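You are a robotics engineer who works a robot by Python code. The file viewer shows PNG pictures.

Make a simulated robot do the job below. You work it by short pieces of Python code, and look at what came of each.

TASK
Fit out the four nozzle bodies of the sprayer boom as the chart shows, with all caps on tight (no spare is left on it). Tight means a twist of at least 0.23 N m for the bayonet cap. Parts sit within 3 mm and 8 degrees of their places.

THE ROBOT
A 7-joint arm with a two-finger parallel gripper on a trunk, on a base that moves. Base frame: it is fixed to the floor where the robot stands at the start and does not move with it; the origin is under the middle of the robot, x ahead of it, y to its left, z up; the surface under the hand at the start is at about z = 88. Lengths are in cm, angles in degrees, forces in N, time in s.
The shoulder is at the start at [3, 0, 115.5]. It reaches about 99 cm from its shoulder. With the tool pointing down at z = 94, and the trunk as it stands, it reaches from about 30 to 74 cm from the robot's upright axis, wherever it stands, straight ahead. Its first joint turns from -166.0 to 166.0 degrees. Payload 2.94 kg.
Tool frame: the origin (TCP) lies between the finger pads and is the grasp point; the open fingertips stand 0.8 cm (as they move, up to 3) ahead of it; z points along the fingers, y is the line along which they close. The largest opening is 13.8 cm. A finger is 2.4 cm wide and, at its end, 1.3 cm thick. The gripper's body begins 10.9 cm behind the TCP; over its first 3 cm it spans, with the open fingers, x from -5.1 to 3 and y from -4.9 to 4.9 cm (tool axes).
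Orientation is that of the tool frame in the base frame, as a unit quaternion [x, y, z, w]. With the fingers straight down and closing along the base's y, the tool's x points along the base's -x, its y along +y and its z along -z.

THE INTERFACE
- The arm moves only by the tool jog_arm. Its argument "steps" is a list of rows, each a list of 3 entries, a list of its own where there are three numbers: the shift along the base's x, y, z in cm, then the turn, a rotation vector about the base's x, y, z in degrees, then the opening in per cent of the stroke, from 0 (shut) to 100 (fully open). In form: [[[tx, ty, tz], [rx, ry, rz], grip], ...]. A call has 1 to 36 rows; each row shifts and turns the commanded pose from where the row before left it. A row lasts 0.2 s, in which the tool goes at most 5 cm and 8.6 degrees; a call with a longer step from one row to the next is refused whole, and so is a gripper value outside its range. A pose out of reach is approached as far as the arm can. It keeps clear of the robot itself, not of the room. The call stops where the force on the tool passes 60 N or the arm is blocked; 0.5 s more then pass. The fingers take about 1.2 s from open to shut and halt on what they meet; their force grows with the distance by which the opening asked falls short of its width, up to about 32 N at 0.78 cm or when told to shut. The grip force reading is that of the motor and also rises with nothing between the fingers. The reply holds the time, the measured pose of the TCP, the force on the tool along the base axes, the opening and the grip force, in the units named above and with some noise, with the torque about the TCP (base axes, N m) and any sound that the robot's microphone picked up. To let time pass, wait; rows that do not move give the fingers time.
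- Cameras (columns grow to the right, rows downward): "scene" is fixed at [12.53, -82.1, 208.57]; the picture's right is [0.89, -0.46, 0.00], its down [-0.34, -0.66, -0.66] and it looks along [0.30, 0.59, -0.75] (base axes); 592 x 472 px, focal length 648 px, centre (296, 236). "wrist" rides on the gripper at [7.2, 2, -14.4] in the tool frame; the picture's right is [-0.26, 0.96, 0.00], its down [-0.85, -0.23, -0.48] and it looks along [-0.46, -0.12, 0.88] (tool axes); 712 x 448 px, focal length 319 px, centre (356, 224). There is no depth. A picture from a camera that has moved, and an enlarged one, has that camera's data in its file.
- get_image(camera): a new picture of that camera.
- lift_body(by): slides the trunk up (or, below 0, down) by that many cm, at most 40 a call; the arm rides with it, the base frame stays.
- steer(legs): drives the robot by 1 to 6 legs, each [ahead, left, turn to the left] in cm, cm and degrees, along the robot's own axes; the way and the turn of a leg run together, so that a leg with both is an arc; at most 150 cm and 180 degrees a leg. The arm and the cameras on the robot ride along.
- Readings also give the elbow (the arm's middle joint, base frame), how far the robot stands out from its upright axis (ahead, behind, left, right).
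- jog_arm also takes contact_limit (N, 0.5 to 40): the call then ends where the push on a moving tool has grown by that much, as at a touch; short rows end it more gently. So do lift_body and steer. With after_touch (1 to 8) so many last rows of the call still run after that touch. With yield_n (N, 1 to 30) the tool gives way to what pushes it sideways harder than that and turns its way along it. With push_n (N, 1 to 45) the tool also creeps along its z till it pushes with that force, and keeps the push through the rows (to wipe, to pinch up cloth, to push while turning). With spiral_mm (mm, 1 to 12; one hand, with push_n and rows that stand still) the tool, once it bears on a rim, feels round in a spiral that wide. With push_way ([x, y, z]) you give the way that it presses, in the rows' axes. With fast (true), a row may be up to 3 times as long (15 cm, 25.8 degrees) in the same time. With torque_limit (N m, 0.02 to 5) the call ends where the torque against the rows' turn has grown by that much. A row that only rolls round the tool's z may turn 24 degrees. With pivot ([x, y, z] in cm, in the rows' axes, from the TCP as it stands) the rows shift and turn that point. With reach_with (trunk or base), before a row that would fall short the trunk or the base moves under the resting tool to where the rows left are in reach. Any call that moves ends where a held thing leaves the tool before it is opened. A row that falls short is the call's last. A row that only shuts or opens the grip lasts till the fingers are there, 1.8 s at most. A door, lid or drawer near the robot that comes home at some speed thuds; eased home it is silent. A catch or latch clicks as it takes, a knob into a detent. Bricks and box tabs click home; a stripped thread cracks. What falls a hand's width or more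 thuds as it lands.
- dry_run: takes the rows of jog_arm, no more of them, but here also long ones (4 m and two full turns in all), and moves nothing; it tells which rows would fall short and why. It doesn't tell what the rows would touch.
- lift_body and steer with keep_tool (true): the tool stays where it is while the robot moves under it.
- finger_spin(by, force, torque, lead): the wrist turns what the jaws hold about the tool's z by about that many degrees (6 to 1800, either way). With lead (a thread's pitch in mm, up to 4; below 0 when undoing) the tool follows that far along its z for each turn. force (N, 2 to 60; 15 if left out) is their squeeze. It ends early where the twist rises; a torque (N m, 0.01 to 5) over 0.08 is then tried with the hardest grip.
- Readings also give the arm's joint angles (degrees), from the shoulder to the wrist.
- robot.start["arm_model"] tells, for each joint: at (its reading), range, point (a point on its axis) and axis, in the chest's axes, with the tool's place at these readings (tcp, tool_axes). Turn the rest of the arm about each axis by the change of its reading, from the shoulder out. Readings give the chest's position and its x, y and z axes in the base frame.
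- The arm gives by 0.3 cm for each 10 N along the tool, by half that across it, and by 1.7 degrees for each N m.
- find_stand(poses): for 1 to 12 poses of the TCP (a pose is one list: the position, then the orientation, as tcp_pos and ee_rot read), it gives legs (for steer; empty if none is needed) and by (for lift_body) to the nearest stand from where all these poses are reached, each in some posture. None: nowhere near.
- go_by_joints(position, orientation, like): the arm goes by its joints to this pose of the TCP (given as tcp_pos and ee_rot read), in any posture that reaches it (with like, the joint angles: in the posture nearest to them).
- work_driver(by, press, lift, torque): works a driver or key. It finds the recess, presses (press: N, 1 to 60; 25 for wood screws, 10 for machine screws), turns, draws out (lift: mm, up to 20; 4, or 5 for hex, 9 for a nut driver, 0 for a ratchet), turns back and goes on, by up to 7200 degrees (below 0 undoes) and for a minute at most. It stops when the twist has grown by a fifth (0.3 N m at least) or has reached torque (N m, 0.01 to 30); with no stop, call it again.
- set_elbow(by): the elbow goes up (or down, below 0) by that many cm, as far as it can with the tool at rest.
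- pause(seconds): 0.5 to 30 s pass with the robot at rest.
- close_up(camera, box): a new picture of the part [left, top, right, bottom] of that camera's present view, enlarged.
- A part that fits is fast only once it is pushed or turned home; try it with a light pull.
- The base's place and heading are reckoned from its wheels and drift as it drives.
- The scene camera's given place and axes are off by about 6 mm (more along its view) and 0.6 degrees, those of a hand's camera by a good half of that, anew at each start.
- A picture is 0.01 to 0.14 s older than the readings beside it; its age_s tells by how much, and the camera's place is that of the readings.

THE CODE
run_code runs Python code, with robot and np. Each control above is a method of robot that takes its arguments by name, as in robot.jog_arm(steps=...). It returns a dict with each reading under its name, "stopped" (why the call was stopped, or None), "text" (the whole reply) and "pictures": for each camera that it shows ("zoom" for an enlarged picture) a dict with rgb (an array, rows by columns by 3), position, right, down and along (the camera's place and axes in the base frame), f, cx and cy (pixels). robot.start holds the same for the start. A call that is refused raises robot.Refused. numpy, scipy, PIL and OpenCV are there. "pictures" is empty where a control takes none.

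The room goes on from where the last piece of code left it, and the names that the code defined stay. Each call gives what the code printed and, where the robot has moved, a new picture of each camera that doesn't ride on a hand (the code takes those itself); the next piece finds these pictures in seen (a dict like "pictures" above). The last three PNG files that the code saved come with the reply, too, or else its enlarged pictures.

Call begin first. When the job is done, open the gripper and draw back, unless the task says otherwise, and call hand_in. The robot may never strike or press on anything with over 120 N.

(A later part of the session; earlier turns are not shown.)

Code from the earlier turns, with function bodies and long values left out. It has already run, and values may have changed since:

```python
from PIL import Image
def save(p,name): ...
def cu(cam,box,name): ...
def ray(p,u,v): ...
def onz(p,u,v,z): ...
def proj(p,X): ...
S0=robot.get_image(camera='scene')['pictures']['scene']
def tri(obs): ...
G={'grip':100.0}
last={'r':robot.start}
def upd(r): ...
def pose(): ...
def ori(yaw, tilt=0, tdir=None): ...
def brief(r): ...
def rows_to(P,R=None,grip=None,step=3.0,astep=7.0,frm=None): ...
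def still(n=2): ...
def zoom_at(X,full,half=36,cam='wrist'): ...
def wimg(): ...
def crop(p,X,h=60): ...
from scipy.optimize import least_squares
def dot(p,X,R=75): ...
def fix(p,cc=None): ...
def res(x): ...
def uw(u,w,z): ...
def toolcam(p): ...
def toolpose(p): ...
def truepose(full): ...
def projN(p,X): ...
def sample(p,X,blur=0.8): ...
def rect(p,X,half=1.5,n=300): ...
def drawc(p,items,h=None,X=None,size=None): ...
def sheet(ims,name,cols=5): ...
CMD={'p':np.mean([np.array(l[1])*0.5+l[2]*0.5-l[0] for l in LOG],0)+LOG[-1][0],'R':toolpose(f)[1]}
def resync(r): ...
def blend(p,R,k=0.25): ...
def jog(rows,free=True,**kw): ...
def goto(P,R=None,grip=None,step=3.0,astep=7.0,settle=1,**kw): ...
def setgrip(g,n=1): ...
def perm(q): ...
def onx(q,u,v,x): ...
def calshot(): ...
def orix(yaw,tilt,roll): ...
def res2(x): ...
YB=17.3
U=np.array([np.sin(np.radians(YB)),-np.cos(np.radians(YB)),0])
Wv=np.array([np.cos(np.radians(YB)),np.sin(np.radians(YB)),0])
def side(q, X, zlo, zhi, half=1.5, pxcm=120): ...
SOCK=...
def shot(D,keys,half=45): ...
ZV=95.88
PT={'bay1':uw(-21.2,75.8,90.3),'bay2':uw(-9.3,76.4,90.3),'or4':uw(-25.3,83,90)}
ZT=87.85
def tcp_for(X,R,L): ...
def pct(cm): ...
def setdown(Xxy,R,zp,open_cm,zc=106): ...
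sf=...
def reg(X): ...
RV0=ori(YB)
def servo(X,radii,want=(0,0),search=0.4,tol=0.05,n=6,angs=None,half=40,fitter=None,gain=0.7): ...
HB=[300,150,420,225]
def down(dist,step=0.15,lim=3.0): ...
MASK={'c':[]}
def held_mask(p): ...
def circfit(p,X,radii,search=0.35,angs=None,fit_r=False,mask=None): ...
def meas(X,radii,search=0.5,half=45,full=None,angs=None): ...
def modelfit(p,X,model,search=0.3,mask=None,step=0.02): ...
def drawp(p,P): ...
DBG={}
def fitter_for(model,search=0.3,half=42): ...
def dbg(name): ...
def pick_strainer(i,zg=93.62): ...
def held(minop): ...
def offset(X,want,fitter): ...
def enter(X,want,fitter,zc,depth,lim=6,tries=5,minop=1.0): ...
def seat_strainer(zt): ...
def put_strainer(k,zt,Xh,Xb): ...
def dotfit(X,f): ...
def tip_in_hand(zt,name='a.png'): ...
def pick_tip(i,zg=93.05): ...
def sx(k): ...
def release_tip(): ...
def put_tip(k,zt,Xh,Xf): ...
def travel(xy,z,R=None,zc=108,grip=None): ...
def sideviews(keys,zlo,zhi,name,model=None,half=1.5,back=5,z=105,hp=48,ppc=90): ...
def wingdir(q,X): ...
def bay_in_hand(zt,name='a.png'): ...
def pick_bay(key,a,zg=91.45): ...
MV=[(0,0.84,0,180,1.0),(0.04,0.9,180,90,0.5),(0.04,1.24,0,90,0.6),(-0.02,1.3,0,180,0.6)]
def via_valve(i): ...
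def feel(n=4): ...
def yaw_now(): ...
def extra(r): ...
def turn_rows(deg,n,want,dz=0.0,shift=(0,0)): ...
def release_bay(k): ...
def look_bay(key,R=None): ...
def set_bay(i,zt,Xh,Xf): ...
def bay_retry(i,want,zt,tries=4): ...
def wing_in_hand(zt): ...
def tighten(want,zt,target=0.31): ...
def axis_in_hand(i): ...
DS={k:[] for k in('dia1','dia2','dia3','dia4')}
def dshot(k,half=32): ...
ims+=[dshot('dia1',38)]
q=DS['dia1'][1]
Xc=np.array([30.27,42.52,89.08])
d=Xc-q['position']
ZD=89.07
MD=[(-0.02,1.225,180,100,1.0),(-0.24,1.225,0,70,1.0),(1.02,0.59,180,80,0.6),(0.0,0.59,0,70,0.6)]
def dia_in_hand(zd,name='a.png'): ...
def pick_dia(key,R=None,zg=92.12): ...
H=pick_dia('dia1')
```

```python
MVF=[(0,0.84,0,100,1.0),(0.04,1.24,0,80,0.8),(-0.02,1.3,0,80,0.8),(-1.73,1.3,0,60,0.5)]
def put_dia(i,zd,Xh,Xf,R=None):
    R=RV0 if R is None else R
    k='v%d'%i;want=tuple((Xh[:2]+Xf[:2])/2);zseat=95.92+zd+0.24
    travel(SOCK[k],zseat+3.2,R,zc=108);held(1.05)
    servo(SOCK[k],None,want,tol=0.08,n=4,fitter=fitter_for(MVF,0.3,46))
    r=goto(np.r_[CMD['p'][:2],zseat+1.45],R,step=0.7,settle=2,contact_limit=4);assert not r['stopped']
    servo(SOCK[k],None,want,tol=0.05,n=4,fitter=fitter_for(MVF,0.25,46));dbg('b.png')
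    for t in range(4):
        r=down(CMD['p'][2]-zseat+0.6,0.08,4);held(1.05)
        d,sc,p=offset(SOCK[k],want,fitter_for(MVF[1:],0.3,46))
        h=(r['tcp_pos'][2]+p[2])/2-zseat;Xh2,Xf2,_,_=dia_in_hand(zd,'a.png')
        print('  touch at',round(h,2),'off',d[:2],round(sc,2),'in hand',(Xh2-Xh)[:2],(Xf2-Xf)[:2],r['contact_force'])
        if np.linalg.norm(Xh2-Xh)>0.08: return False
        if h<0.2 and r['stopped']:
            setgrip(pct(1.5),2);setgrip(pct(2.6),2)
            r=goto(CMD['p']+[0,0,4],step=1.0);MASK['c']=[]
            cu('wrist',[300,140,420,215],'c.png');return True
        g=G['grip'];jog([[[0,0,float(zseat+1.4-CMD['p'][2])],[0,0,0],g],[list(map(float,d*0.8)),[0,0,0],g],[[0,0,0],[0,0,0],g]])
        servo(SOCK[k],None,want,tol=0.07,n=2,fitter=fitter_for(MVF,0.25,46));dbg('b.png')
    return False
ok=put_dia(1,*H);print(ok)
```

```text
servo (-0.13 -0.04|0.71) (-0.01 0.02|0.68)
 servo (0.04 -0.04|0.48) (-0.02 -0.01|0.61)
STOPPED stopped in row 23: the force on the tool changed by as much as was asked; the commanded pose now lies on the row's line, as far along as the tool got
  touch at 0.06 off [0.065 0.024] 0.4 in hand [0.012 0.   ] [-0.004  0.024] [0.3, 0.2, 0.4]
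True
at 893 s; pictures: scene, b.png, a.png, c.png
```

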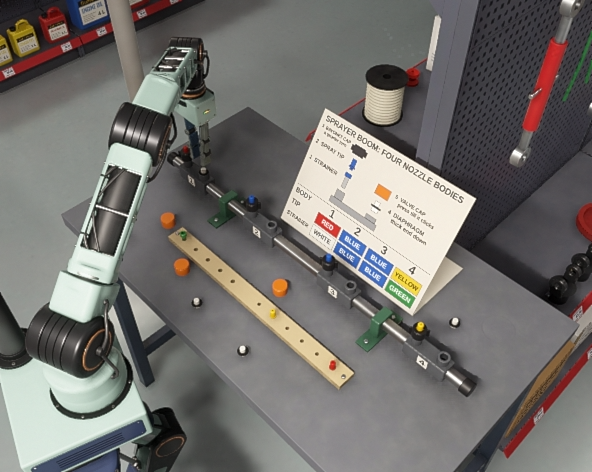

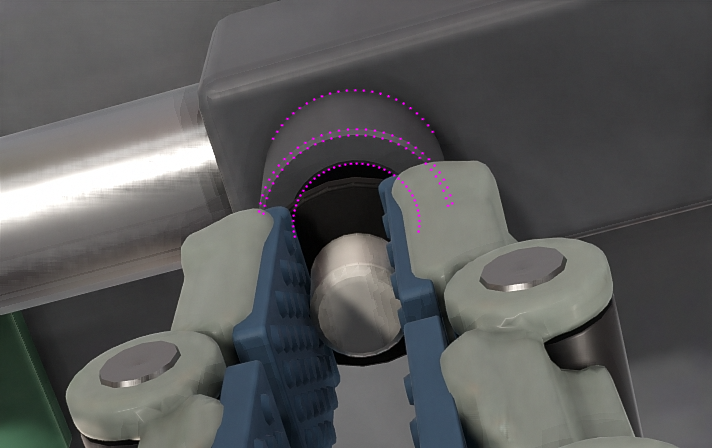

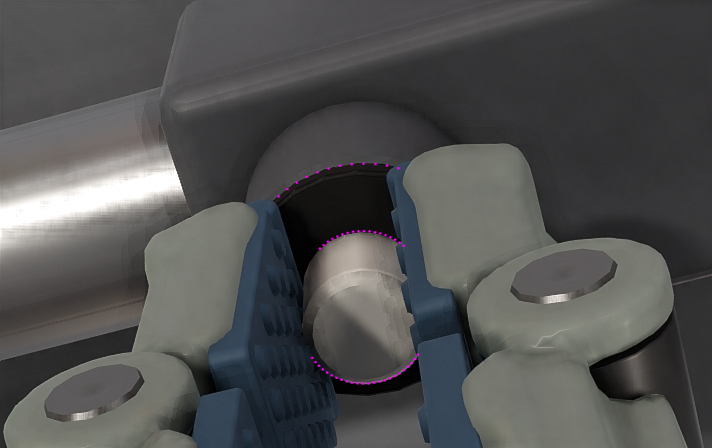

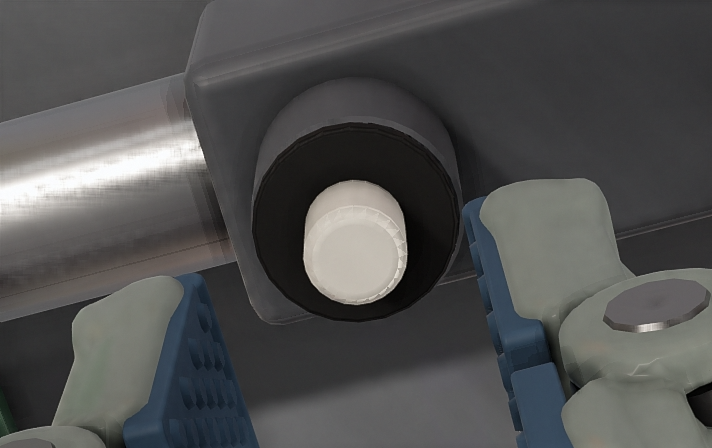

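```python
goto(np.r_[CMD['p'][:2],108])
goto(uw(3,42,108),RV0)
rows=rows_to(np.r_[PT['dia2'][:2],108],RV0,frm=(CMD['p'],CMD['R']))+[[[0,0,-2],[0,0,0],G['grip']]]*8
t=robot.dry_run(steps=rows)['text'];print(t)
assert 'every row' in t
H=pick_dia('dia2');print(last['r']['joint angles']);ok=put_dia(2,*H);print(ok)
```

```text
every row is in reach
 servo (0.20 -0.02|1.04) (-0.07 -0.04|1.04)
 servo (-0.12 0.08|0.97) (-0.00 0.02|0.97)
t 905.4 p [32.75, 4.16, 92.25] rv [ 0.1 -0.  17.4] F [0.4, 0.0, -0.3] T [-0.03, 0.0, 0.0] op 1.18 gf 18.5 stop None {}
held [ 0.    -0.016  2.116] [-0.016 -0.02   3.376] 1.0613923942426398 1.1134044285378084
[27.2, 21.7, 65.8, 138.9, -34.2, 36.9, 48.4]
 servo (0.17 -0.09|0.74) (0.08 0.02|0.75)
 servo (0.01 -0.02|0.55)
STOPPED stopped in row 22: the force on the tool changed by as much as was asked; the commanded pose now lies on the row's line, as far along as the tool got
  touch at -0.05 off [-0.091 -0.005] 0.45 in hand [0.008 0.   ] [0.08  0.012] [0.8, -0.3, 0.1]
True
at 921 s; pictures: scene, b.png, a.png, c.png
```

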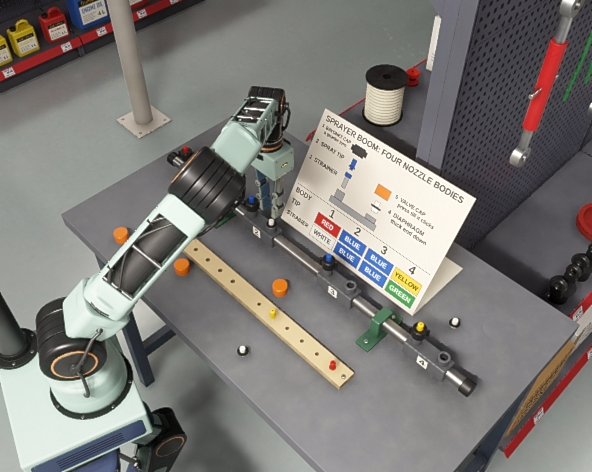

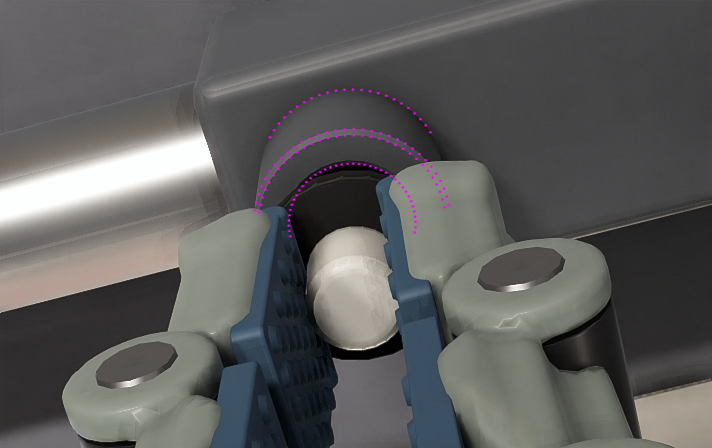

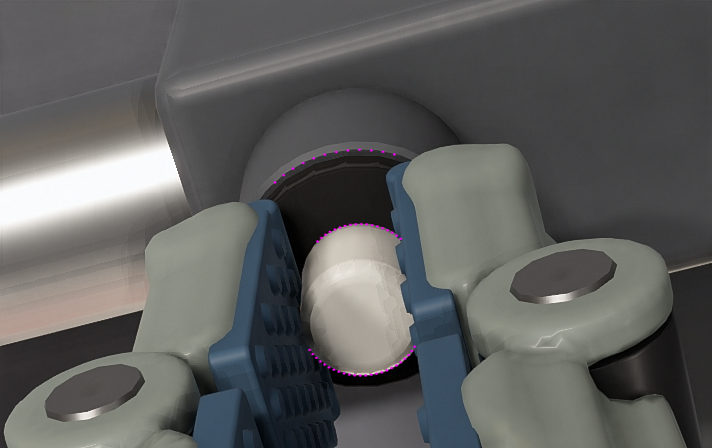

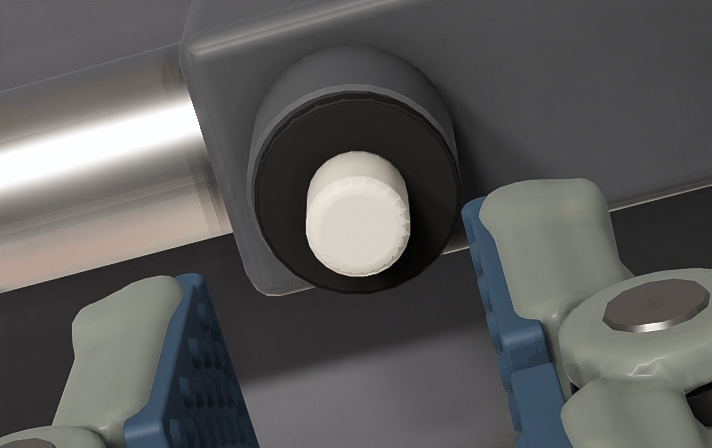

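```python
goto(np.r_[CMD['p'][:2],108])
goto(uw(20,42,108),RV0)
r=upd(robot.set_elbow(by=10));print(r['elbow'],r['joint angles'])
rows=rows_to(np.r_[PT['dia3'][:2],108],RV0,frm=(CMD['p'],CMD['R']))+[[[0,0,-2],[0,0,0],G['grip']]]*8
t=robot.dry_run(steps=rows)['text'];print(t)
assert 'every row' in t
H=pick_dia('dia3');print(last['r']['joint angles']);ok=put_dia(3,*H);print(ok)
```

```text
[16.05, -16.02, 150.31] [39.9, 11.7, 53.5, 114.9, -11.2, 58.5, 1.6]
every row is in reach
 servo (-0.20 -0.02|1.02) (-0.10 -0.02|1.02)
 servo (0.10 0.06|0.98) (0.04 0.10|0.99) (-0.08 -0.02|0.98) (-0.02 -0.11|0.95) (0.04 -0.02|0.97)
t 935.7 p [36.74, -11.73, 92.1] rv [-0.1  0.1 17.4] F [-0.1, 0.1, -0.1] T [-0.02, 0.01, 0.01] op 1.19 gf 18.5 stop None {}
held [-0.08   0.     2.021] [-0.068 -0.02   3.281] 1.0545170458521076 1.0380947572276111
[-31.7, 10.2, -32.5, 140.6, 10.4, 31.3, -26.3]
 servo (-0.08 -0.06|0.79) (0.00 0.05|0.76)
 servo (-0.14 0.12|0.67) (-0.05 0.07|0.66) (0.12 0.01|0.55) (0.07 -0.10|0.56) (-0.06 -0.03|0.67)
STOPPED stopped in row 21: the force on the tool changed by as much as was asked; the commanded pose now lies on the row's line, as far along as the tool got
  touch at -0.04 off [-0.031 -0.028] 0.47 in hand [0.024 0.   ] [ 0.032 -0.028] [-0.6, 0.0, 1.2]
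True
at 953 s; pictures: scene, b.png, a.png, c.png
```

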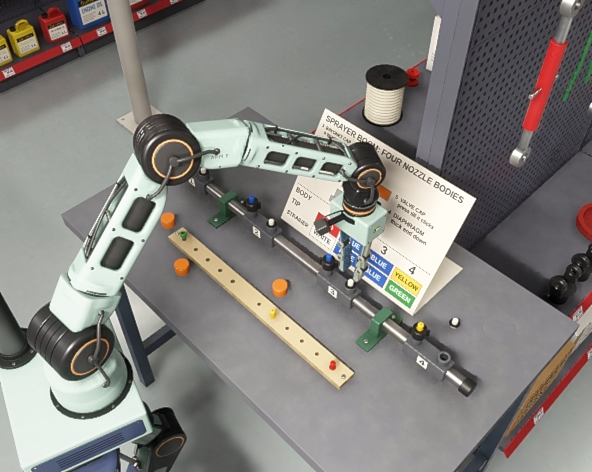

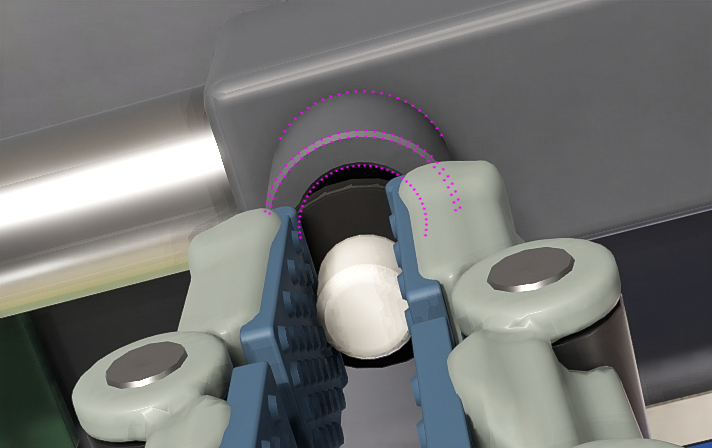

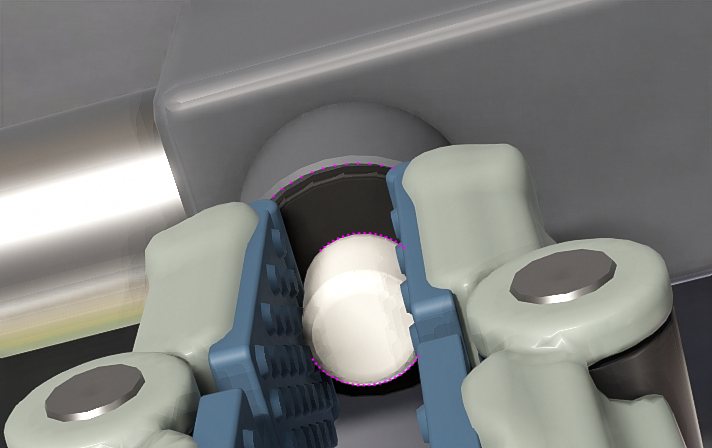

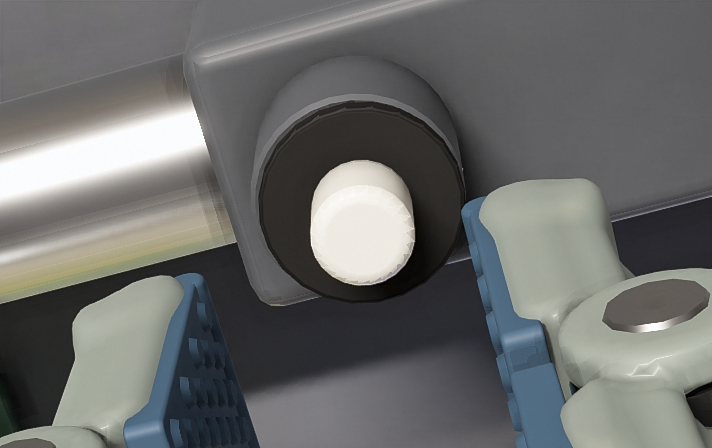

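```python
goto(np.r_[CMD['p'][:2],108])
goto(uw(48,50,110),ori(YB,25),settle=2);fa=fix(wimg());save(fa,'a.png')
goto(uw(38,50,116),ori(YB,35),settle=2);fb=fix(wimg());save(fb,'b.png')
```

```text
at 957 s; pictures: scene, a.png, b.png
```

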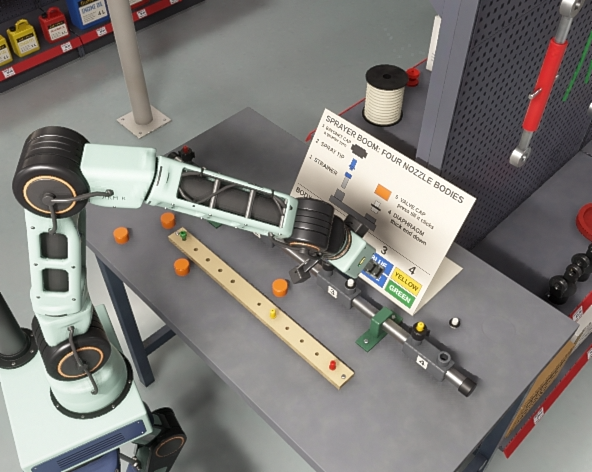

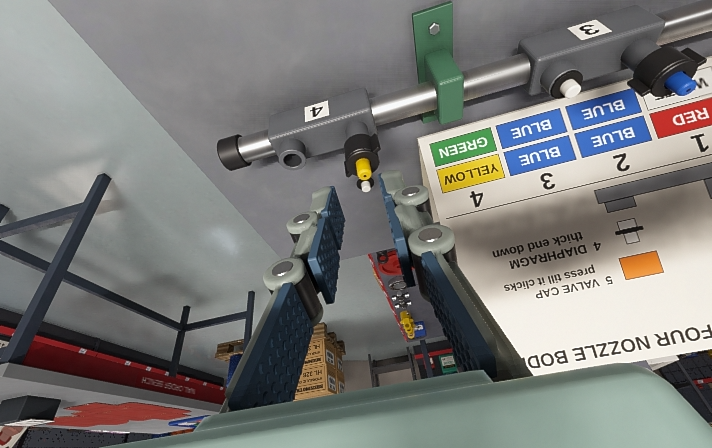

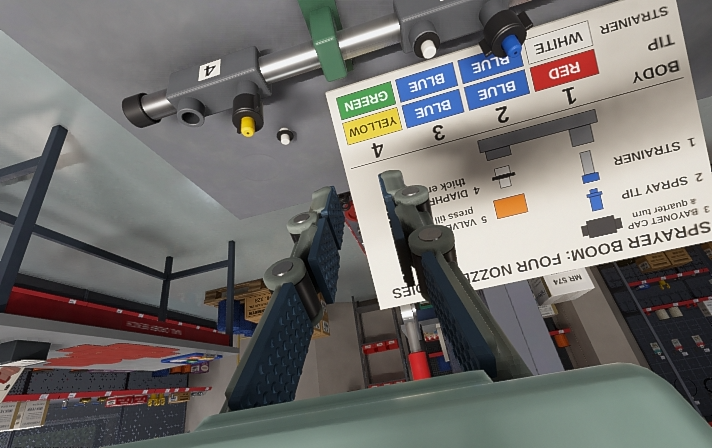

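```python
X,e=tri([(fa,418,138),(fb,326,92)]);print('BR',X,X@U,X@Wv,e)
X=onz(fb,326,92,ZT);print('BR',X@U,X@Wv)
X,e=tri([(S0,477,197),(fb,381,310)]);print('TR',X,X@U,X@Wv,e)
Xc,sc,P=modelfit(DS['dia4'][0],np.r_[PT['dia4'][:2],ZD],MD,1.0);print(Xc,sc,Xc@U,Xc@Wv);PT['dia4']=Xc
print(robot.find_stand(poses=[list(np.r_[Xc[:2],92.1])+list(RV0.as_quat())])['text'])
```

```text
BR [ 74.012 -20.322  88.268] 41.41196420903046 64.62079731351817 [array([-0.1, -0.8]), array([0.1, 0.8])]
BR 41.45034538505038 64.83478255209141
TR [ 88.671 -15.706 114.393] 41.364483488255026 79.98903575868185 [array([0.2, 0.4]), array([0.5, 0.2])]
[ 81.132 -26.6    89.07 ] 0.9964777941926585 49.52325555045335 69.55148153479186
legs: [[22.5, -15.0, 0.0], [0.0, 0.0, 15.0]]
by: -20.0
at 957 s; pictures: scene
```

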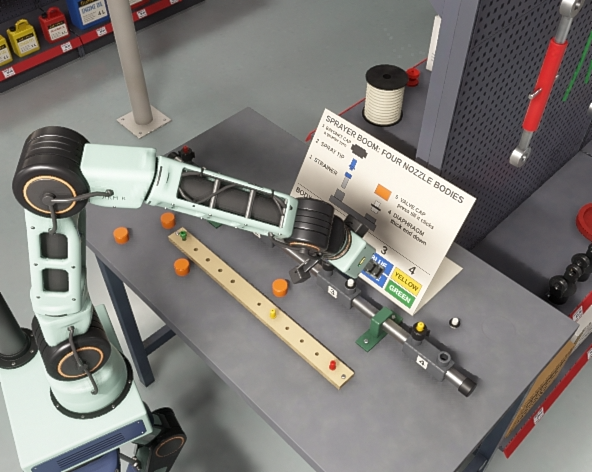

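```python
goto(uw(30,45,112),RV0)
d=U*19.0
r=upd(robot.steer(legs=[[float(d[0]),float(d[1]),0]]));print(r['text']);resync(r)
def rereg(items):
    global sf
    A_=[];B_=[]
    for k in items:
        X=SOCK[k];MASK['c']=[]
        travel(X-Wv*1.0,106,RV0,grip=pct(7),zc=108)
        f=wimg();blend(*toolpose(f),0.3)
        z=zoom_at(X,fix(f),50);q=fix(z)
        Xc,sc,P=modelfit(q,X,MVF[1:] if k!='v4' or DONE4 else MV,1.2,step=0.03);print(k,Xc-X,round(sc,2))
        A_.append(X[:2]);B_.append(Xc[:2]);IMS.append(drawp(q,P))
    A_=np.array(A_);B_=np.array(B_)
    sf=least_squares(lambda x:(A_@np.array([[np.cos(x[2]),np.sin(x[2])],[-np.sin(x[2]),np.cos(x[2])]])+x[:2]-B_).ravel(),[0,0,0]).x;print(sf)
DONE4=False;IMS=[]
rereg(['v2','v3','v4']);sheet(IMS,'a.png',2)
```

```text
time_s: 961.4
tcp_pos: [57.37, -33.17, 112.1]
ee_rot: [-0.147, 0.989, 0.001, 0.001]
contact_force: [-0.3, 0.5, -0.1]
wrist_torque: [0.05, 0.03, -0.01]
opening: 2.57
grip_force: 0.0
joint angles: [-14.6, 14.1, -22.1, 100.1, 5.8, 67.0, -26.1]
elbow: [24.32, -28.1, 149.48]
trunk travel left (down, up): [-37.7, 7.7]
robot x, y, heading: [9.25, -29.55, 0.2]
stands out: [53.3, 28.3, 28.3, 28.3]
chest position: [9.35, -29.84, 115.6]
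chest axes: [[1.0, -0.0006, -0.0001], [0.0006, 1.0, 0.0002], [0.0001, -0.0002, 1.0]]
v2 [-0.162  0.172  0.   ] 0.7
v3 [-0.228  0.258  0.   ] 0.78
v4 [-0.056  0.018  0.   ] 0.85
[-0.161  0.08   0.001]
at 972 s; pictures: scene, a.png
```

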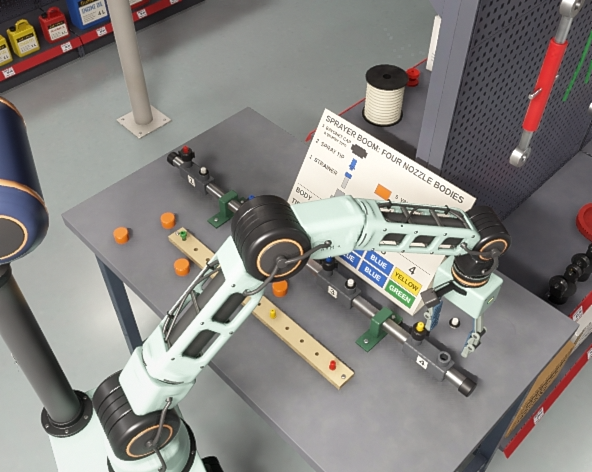

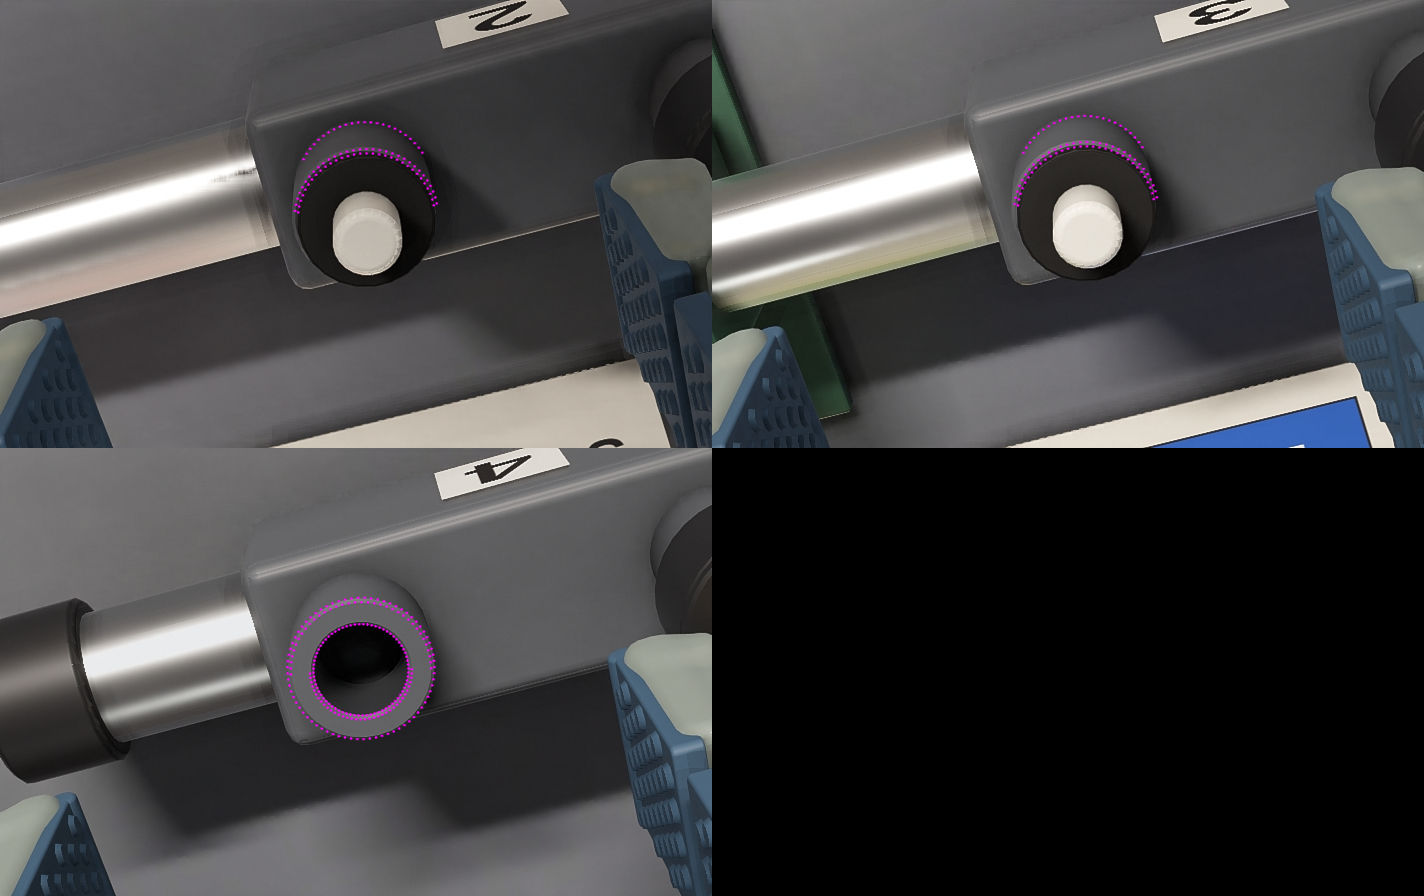

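```python
for k in SOCK: SOCK[k]=reg(SOCK[k])
for k in PT: PT[k]=reg(PT[k])
goto(uw(54,62,105),RV0,grip=pct(3.4))
rows=rows_to(np.r_[PT['dia4'][:2]+U[:2]*0.5,101],RV0,frm=(CMD['p'],CMD['R']))+[[[0,0,-1],[0,0,0],G['grip']]]*9
t=robot.dry_run(steps=rows)['text'];print(t)
assert 'every row' in t
r=goto(np.r_[PT['dia4'][:2]+U[:2]*0.5,101],RV0,contact_limit=6);brief(r)
r=goto(np.r_[PT['dia4'][:2],96],RV0,contact_limit=6);brief(r)
save(wimg(),'a.png');cu('scene',[380,220,540,380],'b.png')
```

```text
every row is in reach
t 977.7 p [80.85, -26.87, 101.01] rv [ 0.   0.  17.4] F [0.3, 0.5, 0.0] T [0.02, 0.05, 0.01] op 3.37 gf 0.1 stop None {}
t 980.0 p [80.88, -26.41, 95.98] rv [ 0.   0.  17.4] F [-0.2, 1.0, 0.1] T [0.01, -0.02, 0.0] op 3.37 gf 0.2 stop None {}
at 980 s; pictures: scene, a.png, b.png
```

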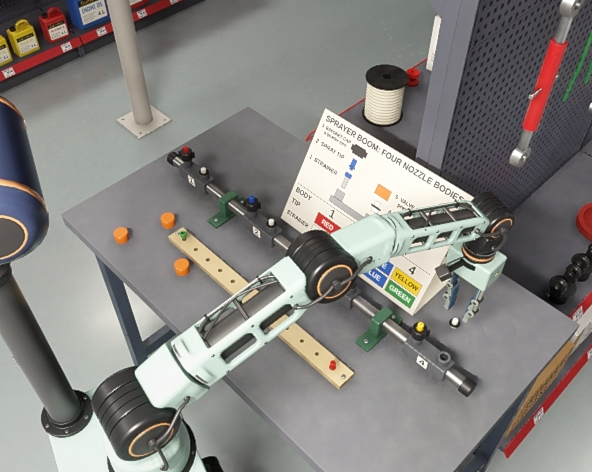

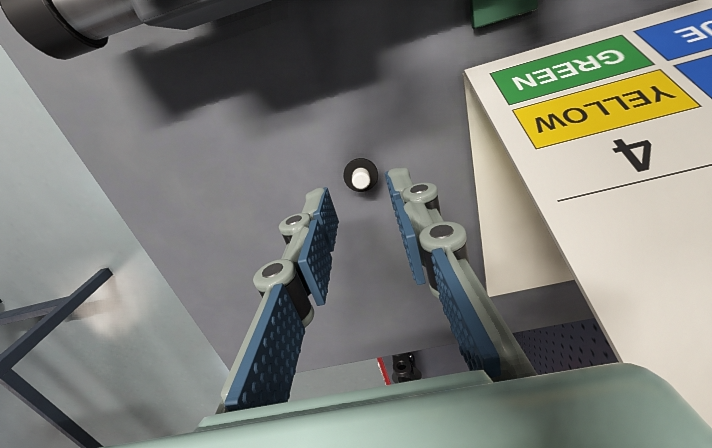

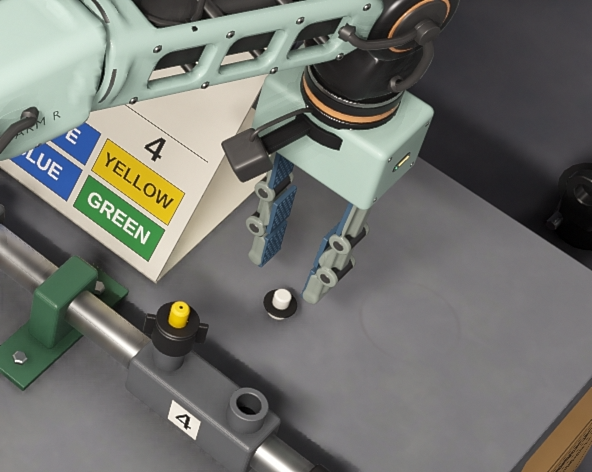

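```python
H=pick_dia('dia4')
r=goto(np.r_[PT['dia4'][:2]+U[:2]*0.5,101],RV0,contact_limit=6);held(1.05)
r=goto(uw(54,63,105),RV0);held(1.05)
r=goto(uw(55,59,108),RV0);held(1.05)
ok=put_dia(4,*H);print(ok)
```

```text
servo (-0.14 -0.07|1.03) (-0.06 0.00|1.03)
 servo (-0.01 0.08|1.01) (0.02 0.03|1.02)
t 986.2 p [80.81, -26.4, 92.09] rv [-0.  -0.1 17.4] F [0.7, -0.4, -0.6] T [0.01, -0.03, -0.02] op 1.21 gf 16.2 stop None {}
held [-0.028  0.004  2.007] [-0.04  -0.012  3.267] 1.0793412144512515 1.05310489197532
 servo (-0.01 -0.05|0.79)
 servo (-0.04 -0.08|0.69) (-0.04 -0.05|0.69) (-0.02 0.02|0.64)
STOPPED stopped in row 22: the force on the tool changed by as much as was asked; the commanded pose now lies on the row's line, as far along as the tool got
  touch at 0.09 off [0.044 0.02 ] 0.28 in hand [-0.     0.008] [0.016 0.048] [-0.4, 0.1, 0.0]
True
at 1006 s; pictures: scene, b.png, a.png, c.png
```

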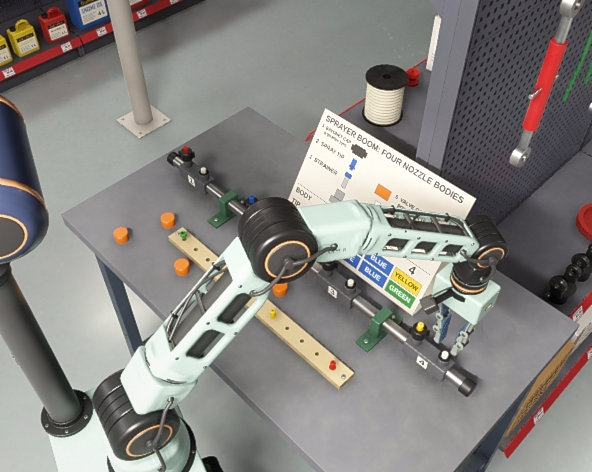

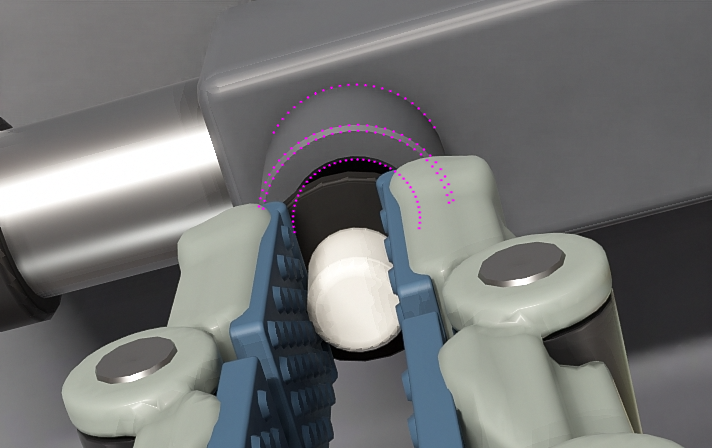

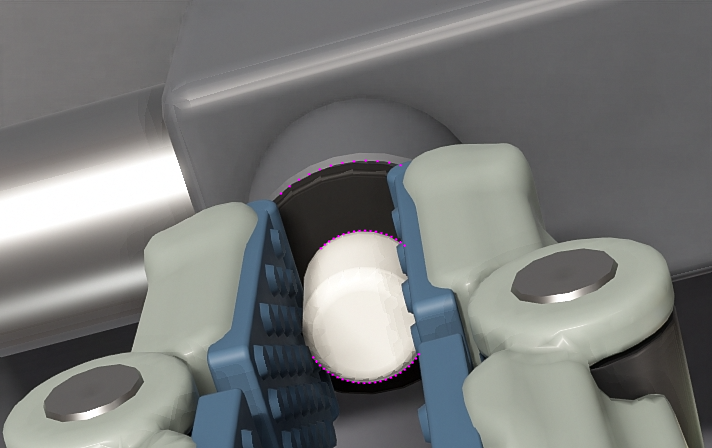

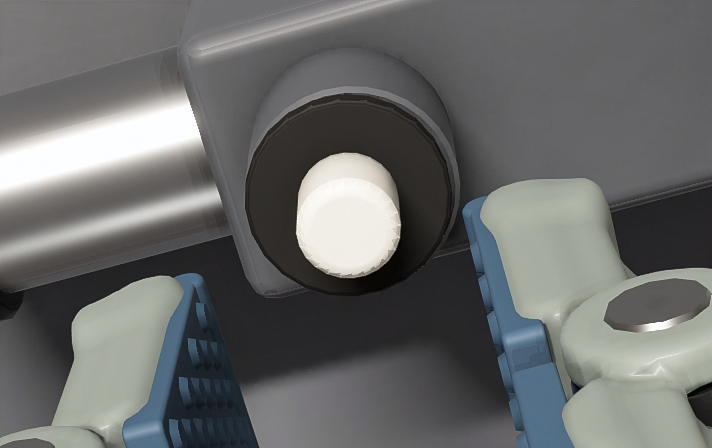

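```python
MVS=[(-0.02,1.3,0,80,1.0),(-1.73,1.3,0,75,1.0),(0.04,1.24,0,80,0.6)]
SVW=sideviews(('v4','v3','v2'),93,98.5,'a.png',model=MVS,half=1.8,z=104,hp=45)
X=np.r_[PT['or4'][:2],90.35]
goto(np.r_[CMD['p'][:2],108])
travel(X-Wv*3,98,ori(YB,35),zc=108,grip=pct(7))
q=fix(zoom_at(X-[0,0,1],fix(wimg()),55))
Xb,sb,P=modelfit(q,np.r_[X[:2],ZT],[(0,1.68,0,80,1.0)],1.0);print(Xb,sb);PT['or4']=Xb
Image.fromarray(side(q,Xb,86,92.5,2.2,100)).save('b.png')
for zz in (90.2,90.3,90.4,90.5):
    Xt,rr,sc=circfit(q,np.r_[Xb[:2],zz],[1.65],0.4,angs=np.linspace(YB-85,YB+85,40),fit_r=True);print(zz,(Xt-Xb)[:2],rr,sc)
```

```text
[51.129 -0.492 87.85 ] 0.9817582507680253
90.2 [0.061 0.016] [1.724] 0.980531414883932
90.3 [-0.04   0.001] [1.7] 0.9885302545848036
90.4 [-0.168 -0.029] [1.7] 0.9884023285731776
90.5 [-0.265 -0.044] [1.675] 0.9919843356747233
at 1022 s; pictures: scene, a.png, b.png
```

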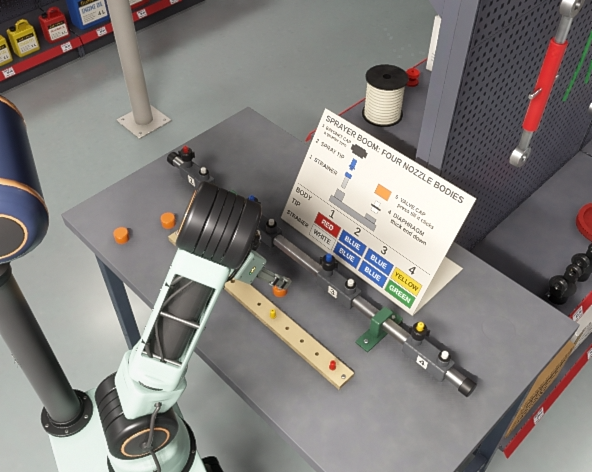

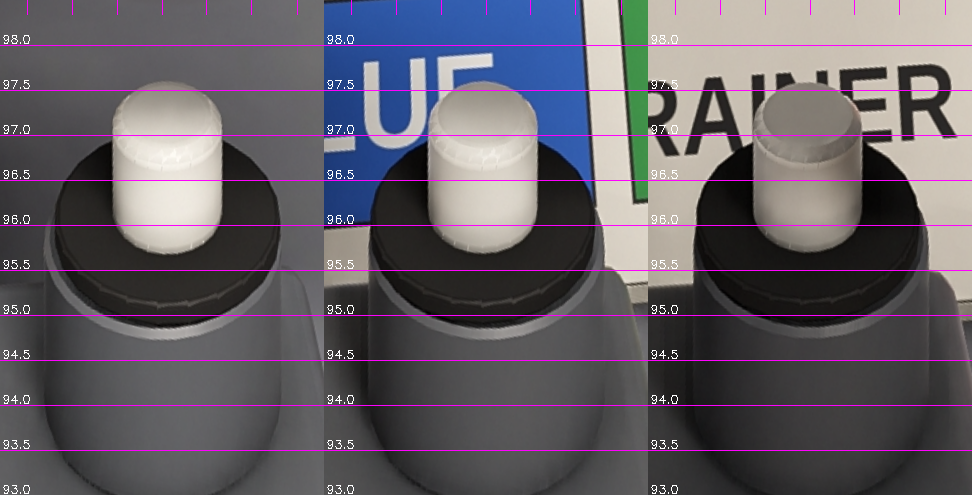

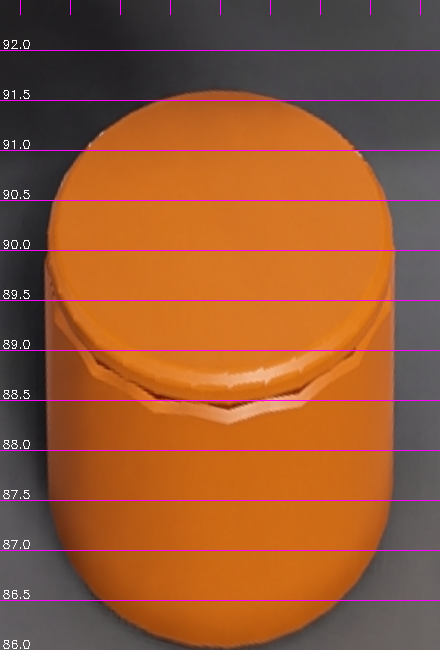

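```python
ZO=90.25;HO=ZO-ZT
MO=[(0,1.71,180,90,1.0),(-HO,1.725,0,80,1.0)]
OB=[280,130,440,255]
def or_in_hand(zt,name='a.png'):
    z2=cu('wrist',OB,name);qt=toolcam(z2)
    Xh,sc,P=modelfit(qt,[0,0,zt],[(0,1.71,180,55,1.0)],0.35)
    Xf,sf_,P2=modelfit(qt,[Xh[0],Xh[1],zt+HO],[(0,1.725,0,55,1.0)],0.25)
    Image.fromarray(drawp(qt,np.vstack([P,P2]))).save(name)
    return Xh,Xf,sc,sf_
def pick_or(key,R=None,zg=91.5,near=False):
    R=RV0 if R is None else R
    MASK['c']=[];X=np.r_[PT[key][:2],ZO]
    if near: goto(np.r_[X[:2],98],R,grip=pct(5.2));goto(np.r_[X[:2],95],R,settle=2)
    else: travel(X,95,R,grip=pct(5.2),zc=108)
    X,d,q=servo(X,None,tol=0.12,fitter=fitter_for(MO,0.9,62))
    r=goto(np.r_[CMD['p'][:2],zg],R,step=0.7,settle=2,contact_limit=4);assert not r['stopped']
    Xc,d,q=servo(X,None,tol=0.06,fitter=fitter_for(MO,0.3,62));dbg('b.png')
    zt=(last['r']['tcp_pos'][2]+toolpose(wimg())[0][2]+CMD['p'][2])/3-ZO
    setgrip(pct(3.9));r=setgrip(pct(2.4),2);brief(r);held(3.1)
    r=goto(CMD['p']+[0,0,4],step=1);held(3.1)
    Xh,Xf,sc,sf_=or_in_hand(zt);print('held',Xh,Xf,sc,sf_)
    MASK['c']=[[((Xf[0],Xf[1],zt+HO+.03),1.78),((Xh[0],Xh[1],zt),1.78)]]
    return zt,Xh,Xf
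H=pick_or('or4',near=True)
RV1=ori(YB-35)
def tipref(i,delta=None):
    def ft(X,f):
        Xn=np.r_[SOCK['n%d'%i][:2],100.5];z=zoom_at(Xn,fix(f),42);q=fix(z)
        Xc,sc,P=modelfit(q,Xn,[(0,0.13,0,180,1.0)],0.45);DBG['im2']=drawp(q,P)
        return (Xc if delta is None else np.r_[Xc[:2]+delta,ZV]),sc,q
    return ft
zt,Xh,Xf=H;want=tuple((Xh[:2]+Xf[:2])/2);zb=zt+HO
travel(SOCK['v4'],99.5+zb,RV1,zc=108);held(3.1)
servo(SOCK['v4'],None,want,tol=0.08,n=4,fitter=fitter_for(MVS,0.3,50));dbg('b.png')
f=wimg();Xs,sc,_=fitter_for(MVS,0.3,50)(SOCK['v4'],f);Xt,sc2,_=tipref(4)(None,f);delta=(Xs-Xt)[:2];print(delta,delta@U[:2],delta@Wv[:2],sc,sc2)
Image.fromarray(DBG['im2']).save('c.png')
```

```text
servo (-0.07 0.25|1.00) (-0.05 -0.01|0.95)
 servo (0.07 -0.02|0.97) (0.01 -0.04|1.03)
t 1028.6 p [51.19, -0.44, 91.31] rv [-0.  -0.1 17.1] F [0.8, -0.3, 0.6] T [0.03, 0.01, 0.0] op 3.36 gf 27.5 stop None {}
held [0.094 0.022 1.176] [ 0.068 -0.028  3.576] 1.0730845940539788 0.9961264682649866
 servo (-0.18 -0.14|0.70) (-0.00 0.02|0.70)
[ 2.008 -6.288] 6.6007679461338045 0.047359641152464264 0.7015370984875798 1.1134044285378084
at 1036 s; pictures: scene, a.png, b.png, c.png
```

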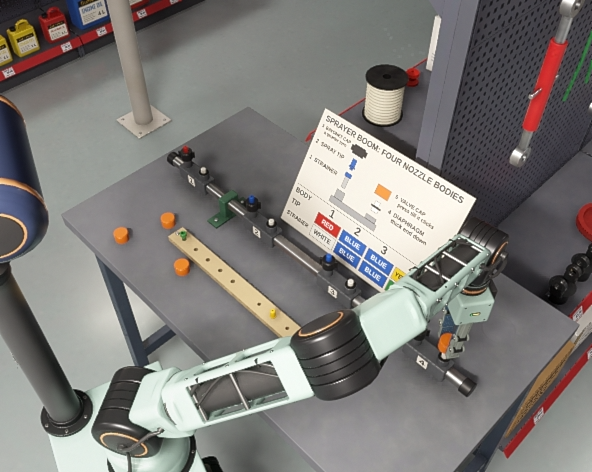

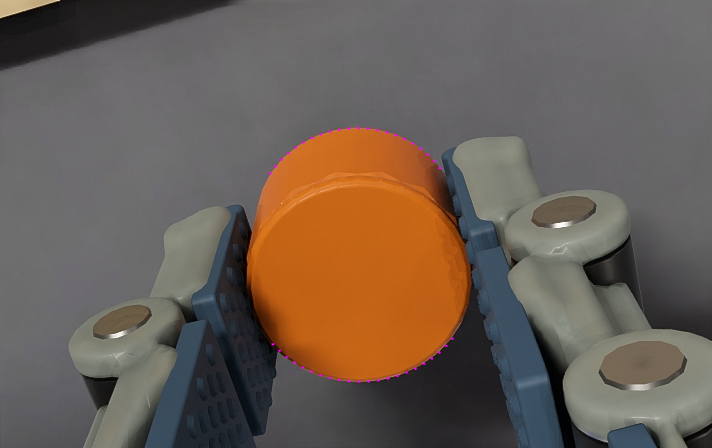

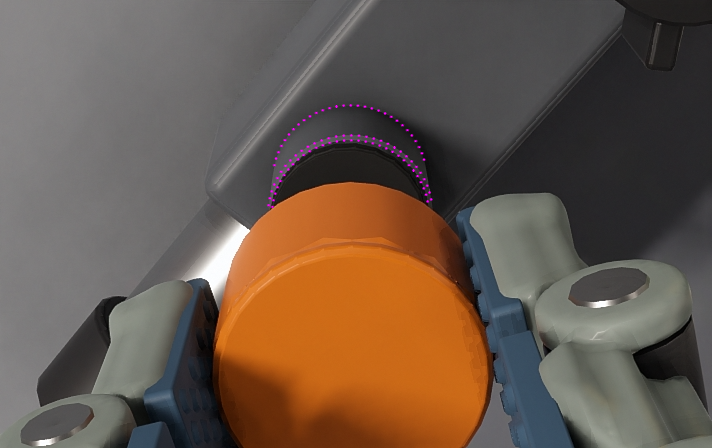

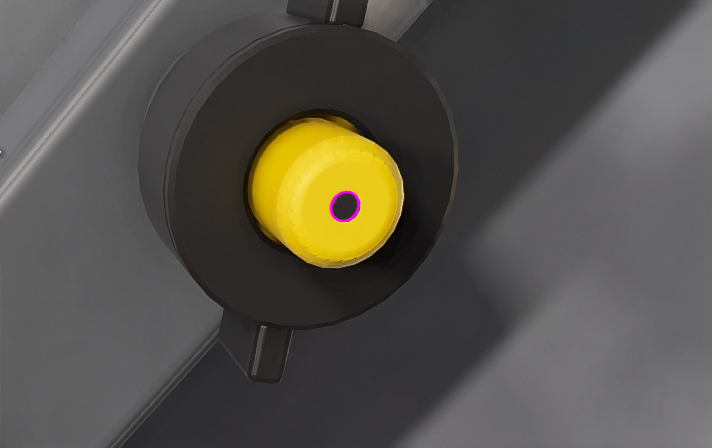

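```python
print(last['r']['elbow'],last['r']['joint angles'])
r=down(CMD['p'][2]-(96.65+zb),0.25,3);brief(r)
servo(SOCK['v4'],None,want,tol=0.05,n=5,fitter=tipref(4,delta))
print(offset(SOCK['v4'],want,fitter_for(MVS[1:2],0.25,50)));dbg('b.png')
r=down(2.0,0.08,5);brief(r);extra(r);print('cap bottom at',r['tcp_pos'][2]-zb)
print(offset(SOCK['v4'],want,tipref(4,delta)),feel(2));print(or_in_hand(zt))
```

```text
[37.3, -45.54, 136.67] [37.8, 51.6, 58.5, 77.1, -43.9, 75.0, 39.2]
t 1038.7 p [70.12, -35.35, 100.15] rv [ -0.2  -0.  -17.6] F [-0.1, 0.0, 0.2] T [0.02, -0.01, 0.02] op 3.36 gf 27.3 stop None {}
 servo (0.09 0.07|1.11) (0.04 0.01|1.11)
(array([0.059, 0.042, 0.   ]), 0.47360319640845916, array([ 70.285, -35.118, 100.056]))
STOPPED stopped in row 15: the force on the tool changed by as much as was asked; the commanded pose now lies on the row's line, as far along as the tool got
t 1042.8 p [70.09, -35.35, 99.4] rv [ -0.2  -0.  -17.6] F [0.4, 0.5, 0.0] T [0.0, -0.02, 0.02] op 3.36 gf 27.6 stop stopped in row 15: the force on the tool changed by as much as was asked; the commanded pose now lies on the row's line, as far along as the tool got {}
   >> ["stopped in row 15: the force on the tool changed by as much as was asked; the commanded pose now lies on the row's line, as far along as the tool got"]
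cap bottom at 95.82431050504856
(array([0.053, 0.013, 0.   ]), 1.1134044285378084, array([ 70.28 , -35.273,  99.285])) (array([ 0.56 , -0.085,  0.375]), array([-0.005, -0.03 , -0.015]))
(array([0.13 , 0.006, 1.176]), array([ 0.06 , -0.012,  3.576]), 0.9535882056223461, 1.1134044285378082)
at 1044 s; pictures: scene, b.png, a.png
```

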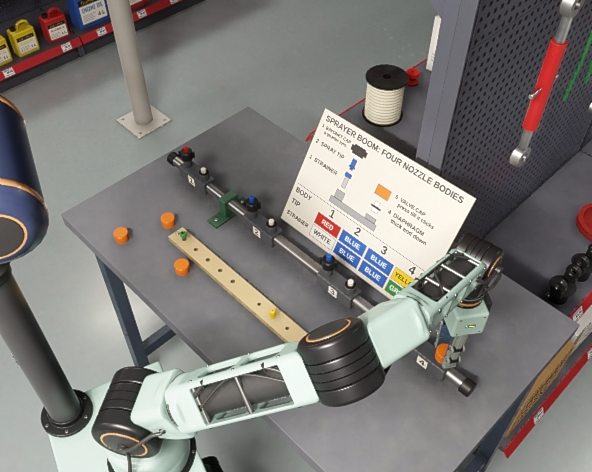

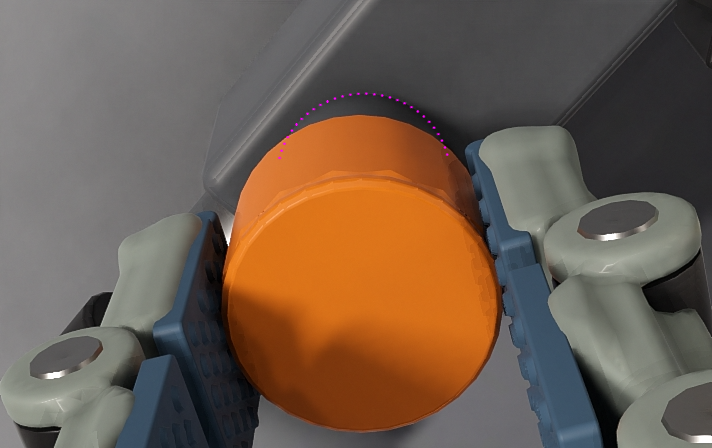

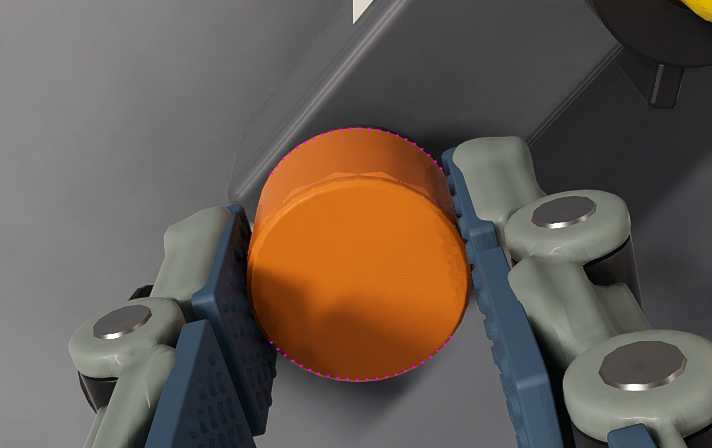

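```python
for k in range(8):
    r=jog([[[0.006 if k<5 else 0,0,-0.1],[0,0,0],G['grip']]]+[[[0,0,0],[0,0,0],G['grip']]]*3,free=False);extra(r)
    Xh2,Xf2,_,_=or_in_hand(zt)
    print(k,r['tcp_pos'],r.get('mean force'),r['wrist_torque'],'hand',Xh2[:2],Xf2[:2])
    if r['mean force'][2]>14: break
print(offset(SOCK['v4'],want,tipref(4,delta)))
u,v=proj(S0,CMD['p']-[0,0,3]);cu('scene',[int(u-35),int(v-28),int(u+35),int(v+28)],'c.png')
```

```text
0 [70.08, -35.34, 99.4] [0.31, 0.39, 2.12] [0.02, -0.03, 0.02] hand [0.13  0.006] [ 0.06  -0.016]
1 [70.09, -35.32, 99.38] [-1.05, -1.15, 6.33] [-0.04, -0.09, -0.04] hand [ 0.102 -0.006] [ 0.076 -0.024]
2 [70.09, -35.31, 99.38] [-0.26, -0.22, 7.92] [0.01, -0.11, 0.01] hand [ 0.102 -0.002] [ 0.08  -0.028]
3 [70.34, -35.25, 98.84] [0.74, -0.26, 5.03] [0.01, -0.04, -0.01] hand [ 0.106 -0.018] [ 0.06  -0.008]
4 [70.35, -35.24, 98.84] [0.97, -0.31, 0.0] [-0.01, 0.0, 0.01] hand [ 0.106 -0.018] [ 0.06  -0.008]
5 [70.31, -35.22, 98.75] [2.04, -0.55, 0.56] [-0.02, -0.09, -0.02] hand [ 0.106 -0.018] [ 0.064 -0.012]
6 [70.28, -35.29, 98.53] [0.78, -0.05, 0.02] [0.02, 0.0, 0.02] hand [ 0.106 -0.018] [ 0.064 -0.012]
7 [70.27, -35.28, 98.49] [2.41, -0.82, 1.91] [-0.04, -0.08, 0.01] hand [ 0.106 -0.022] [ 0.068 -0.012]
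(array([-0.023, -0.016,  0.   ]), 1.1134044285378084, array([ 70.357, -35.178,  98.506]))
at 1051 s; pictures: scene, a.png, c.png
```

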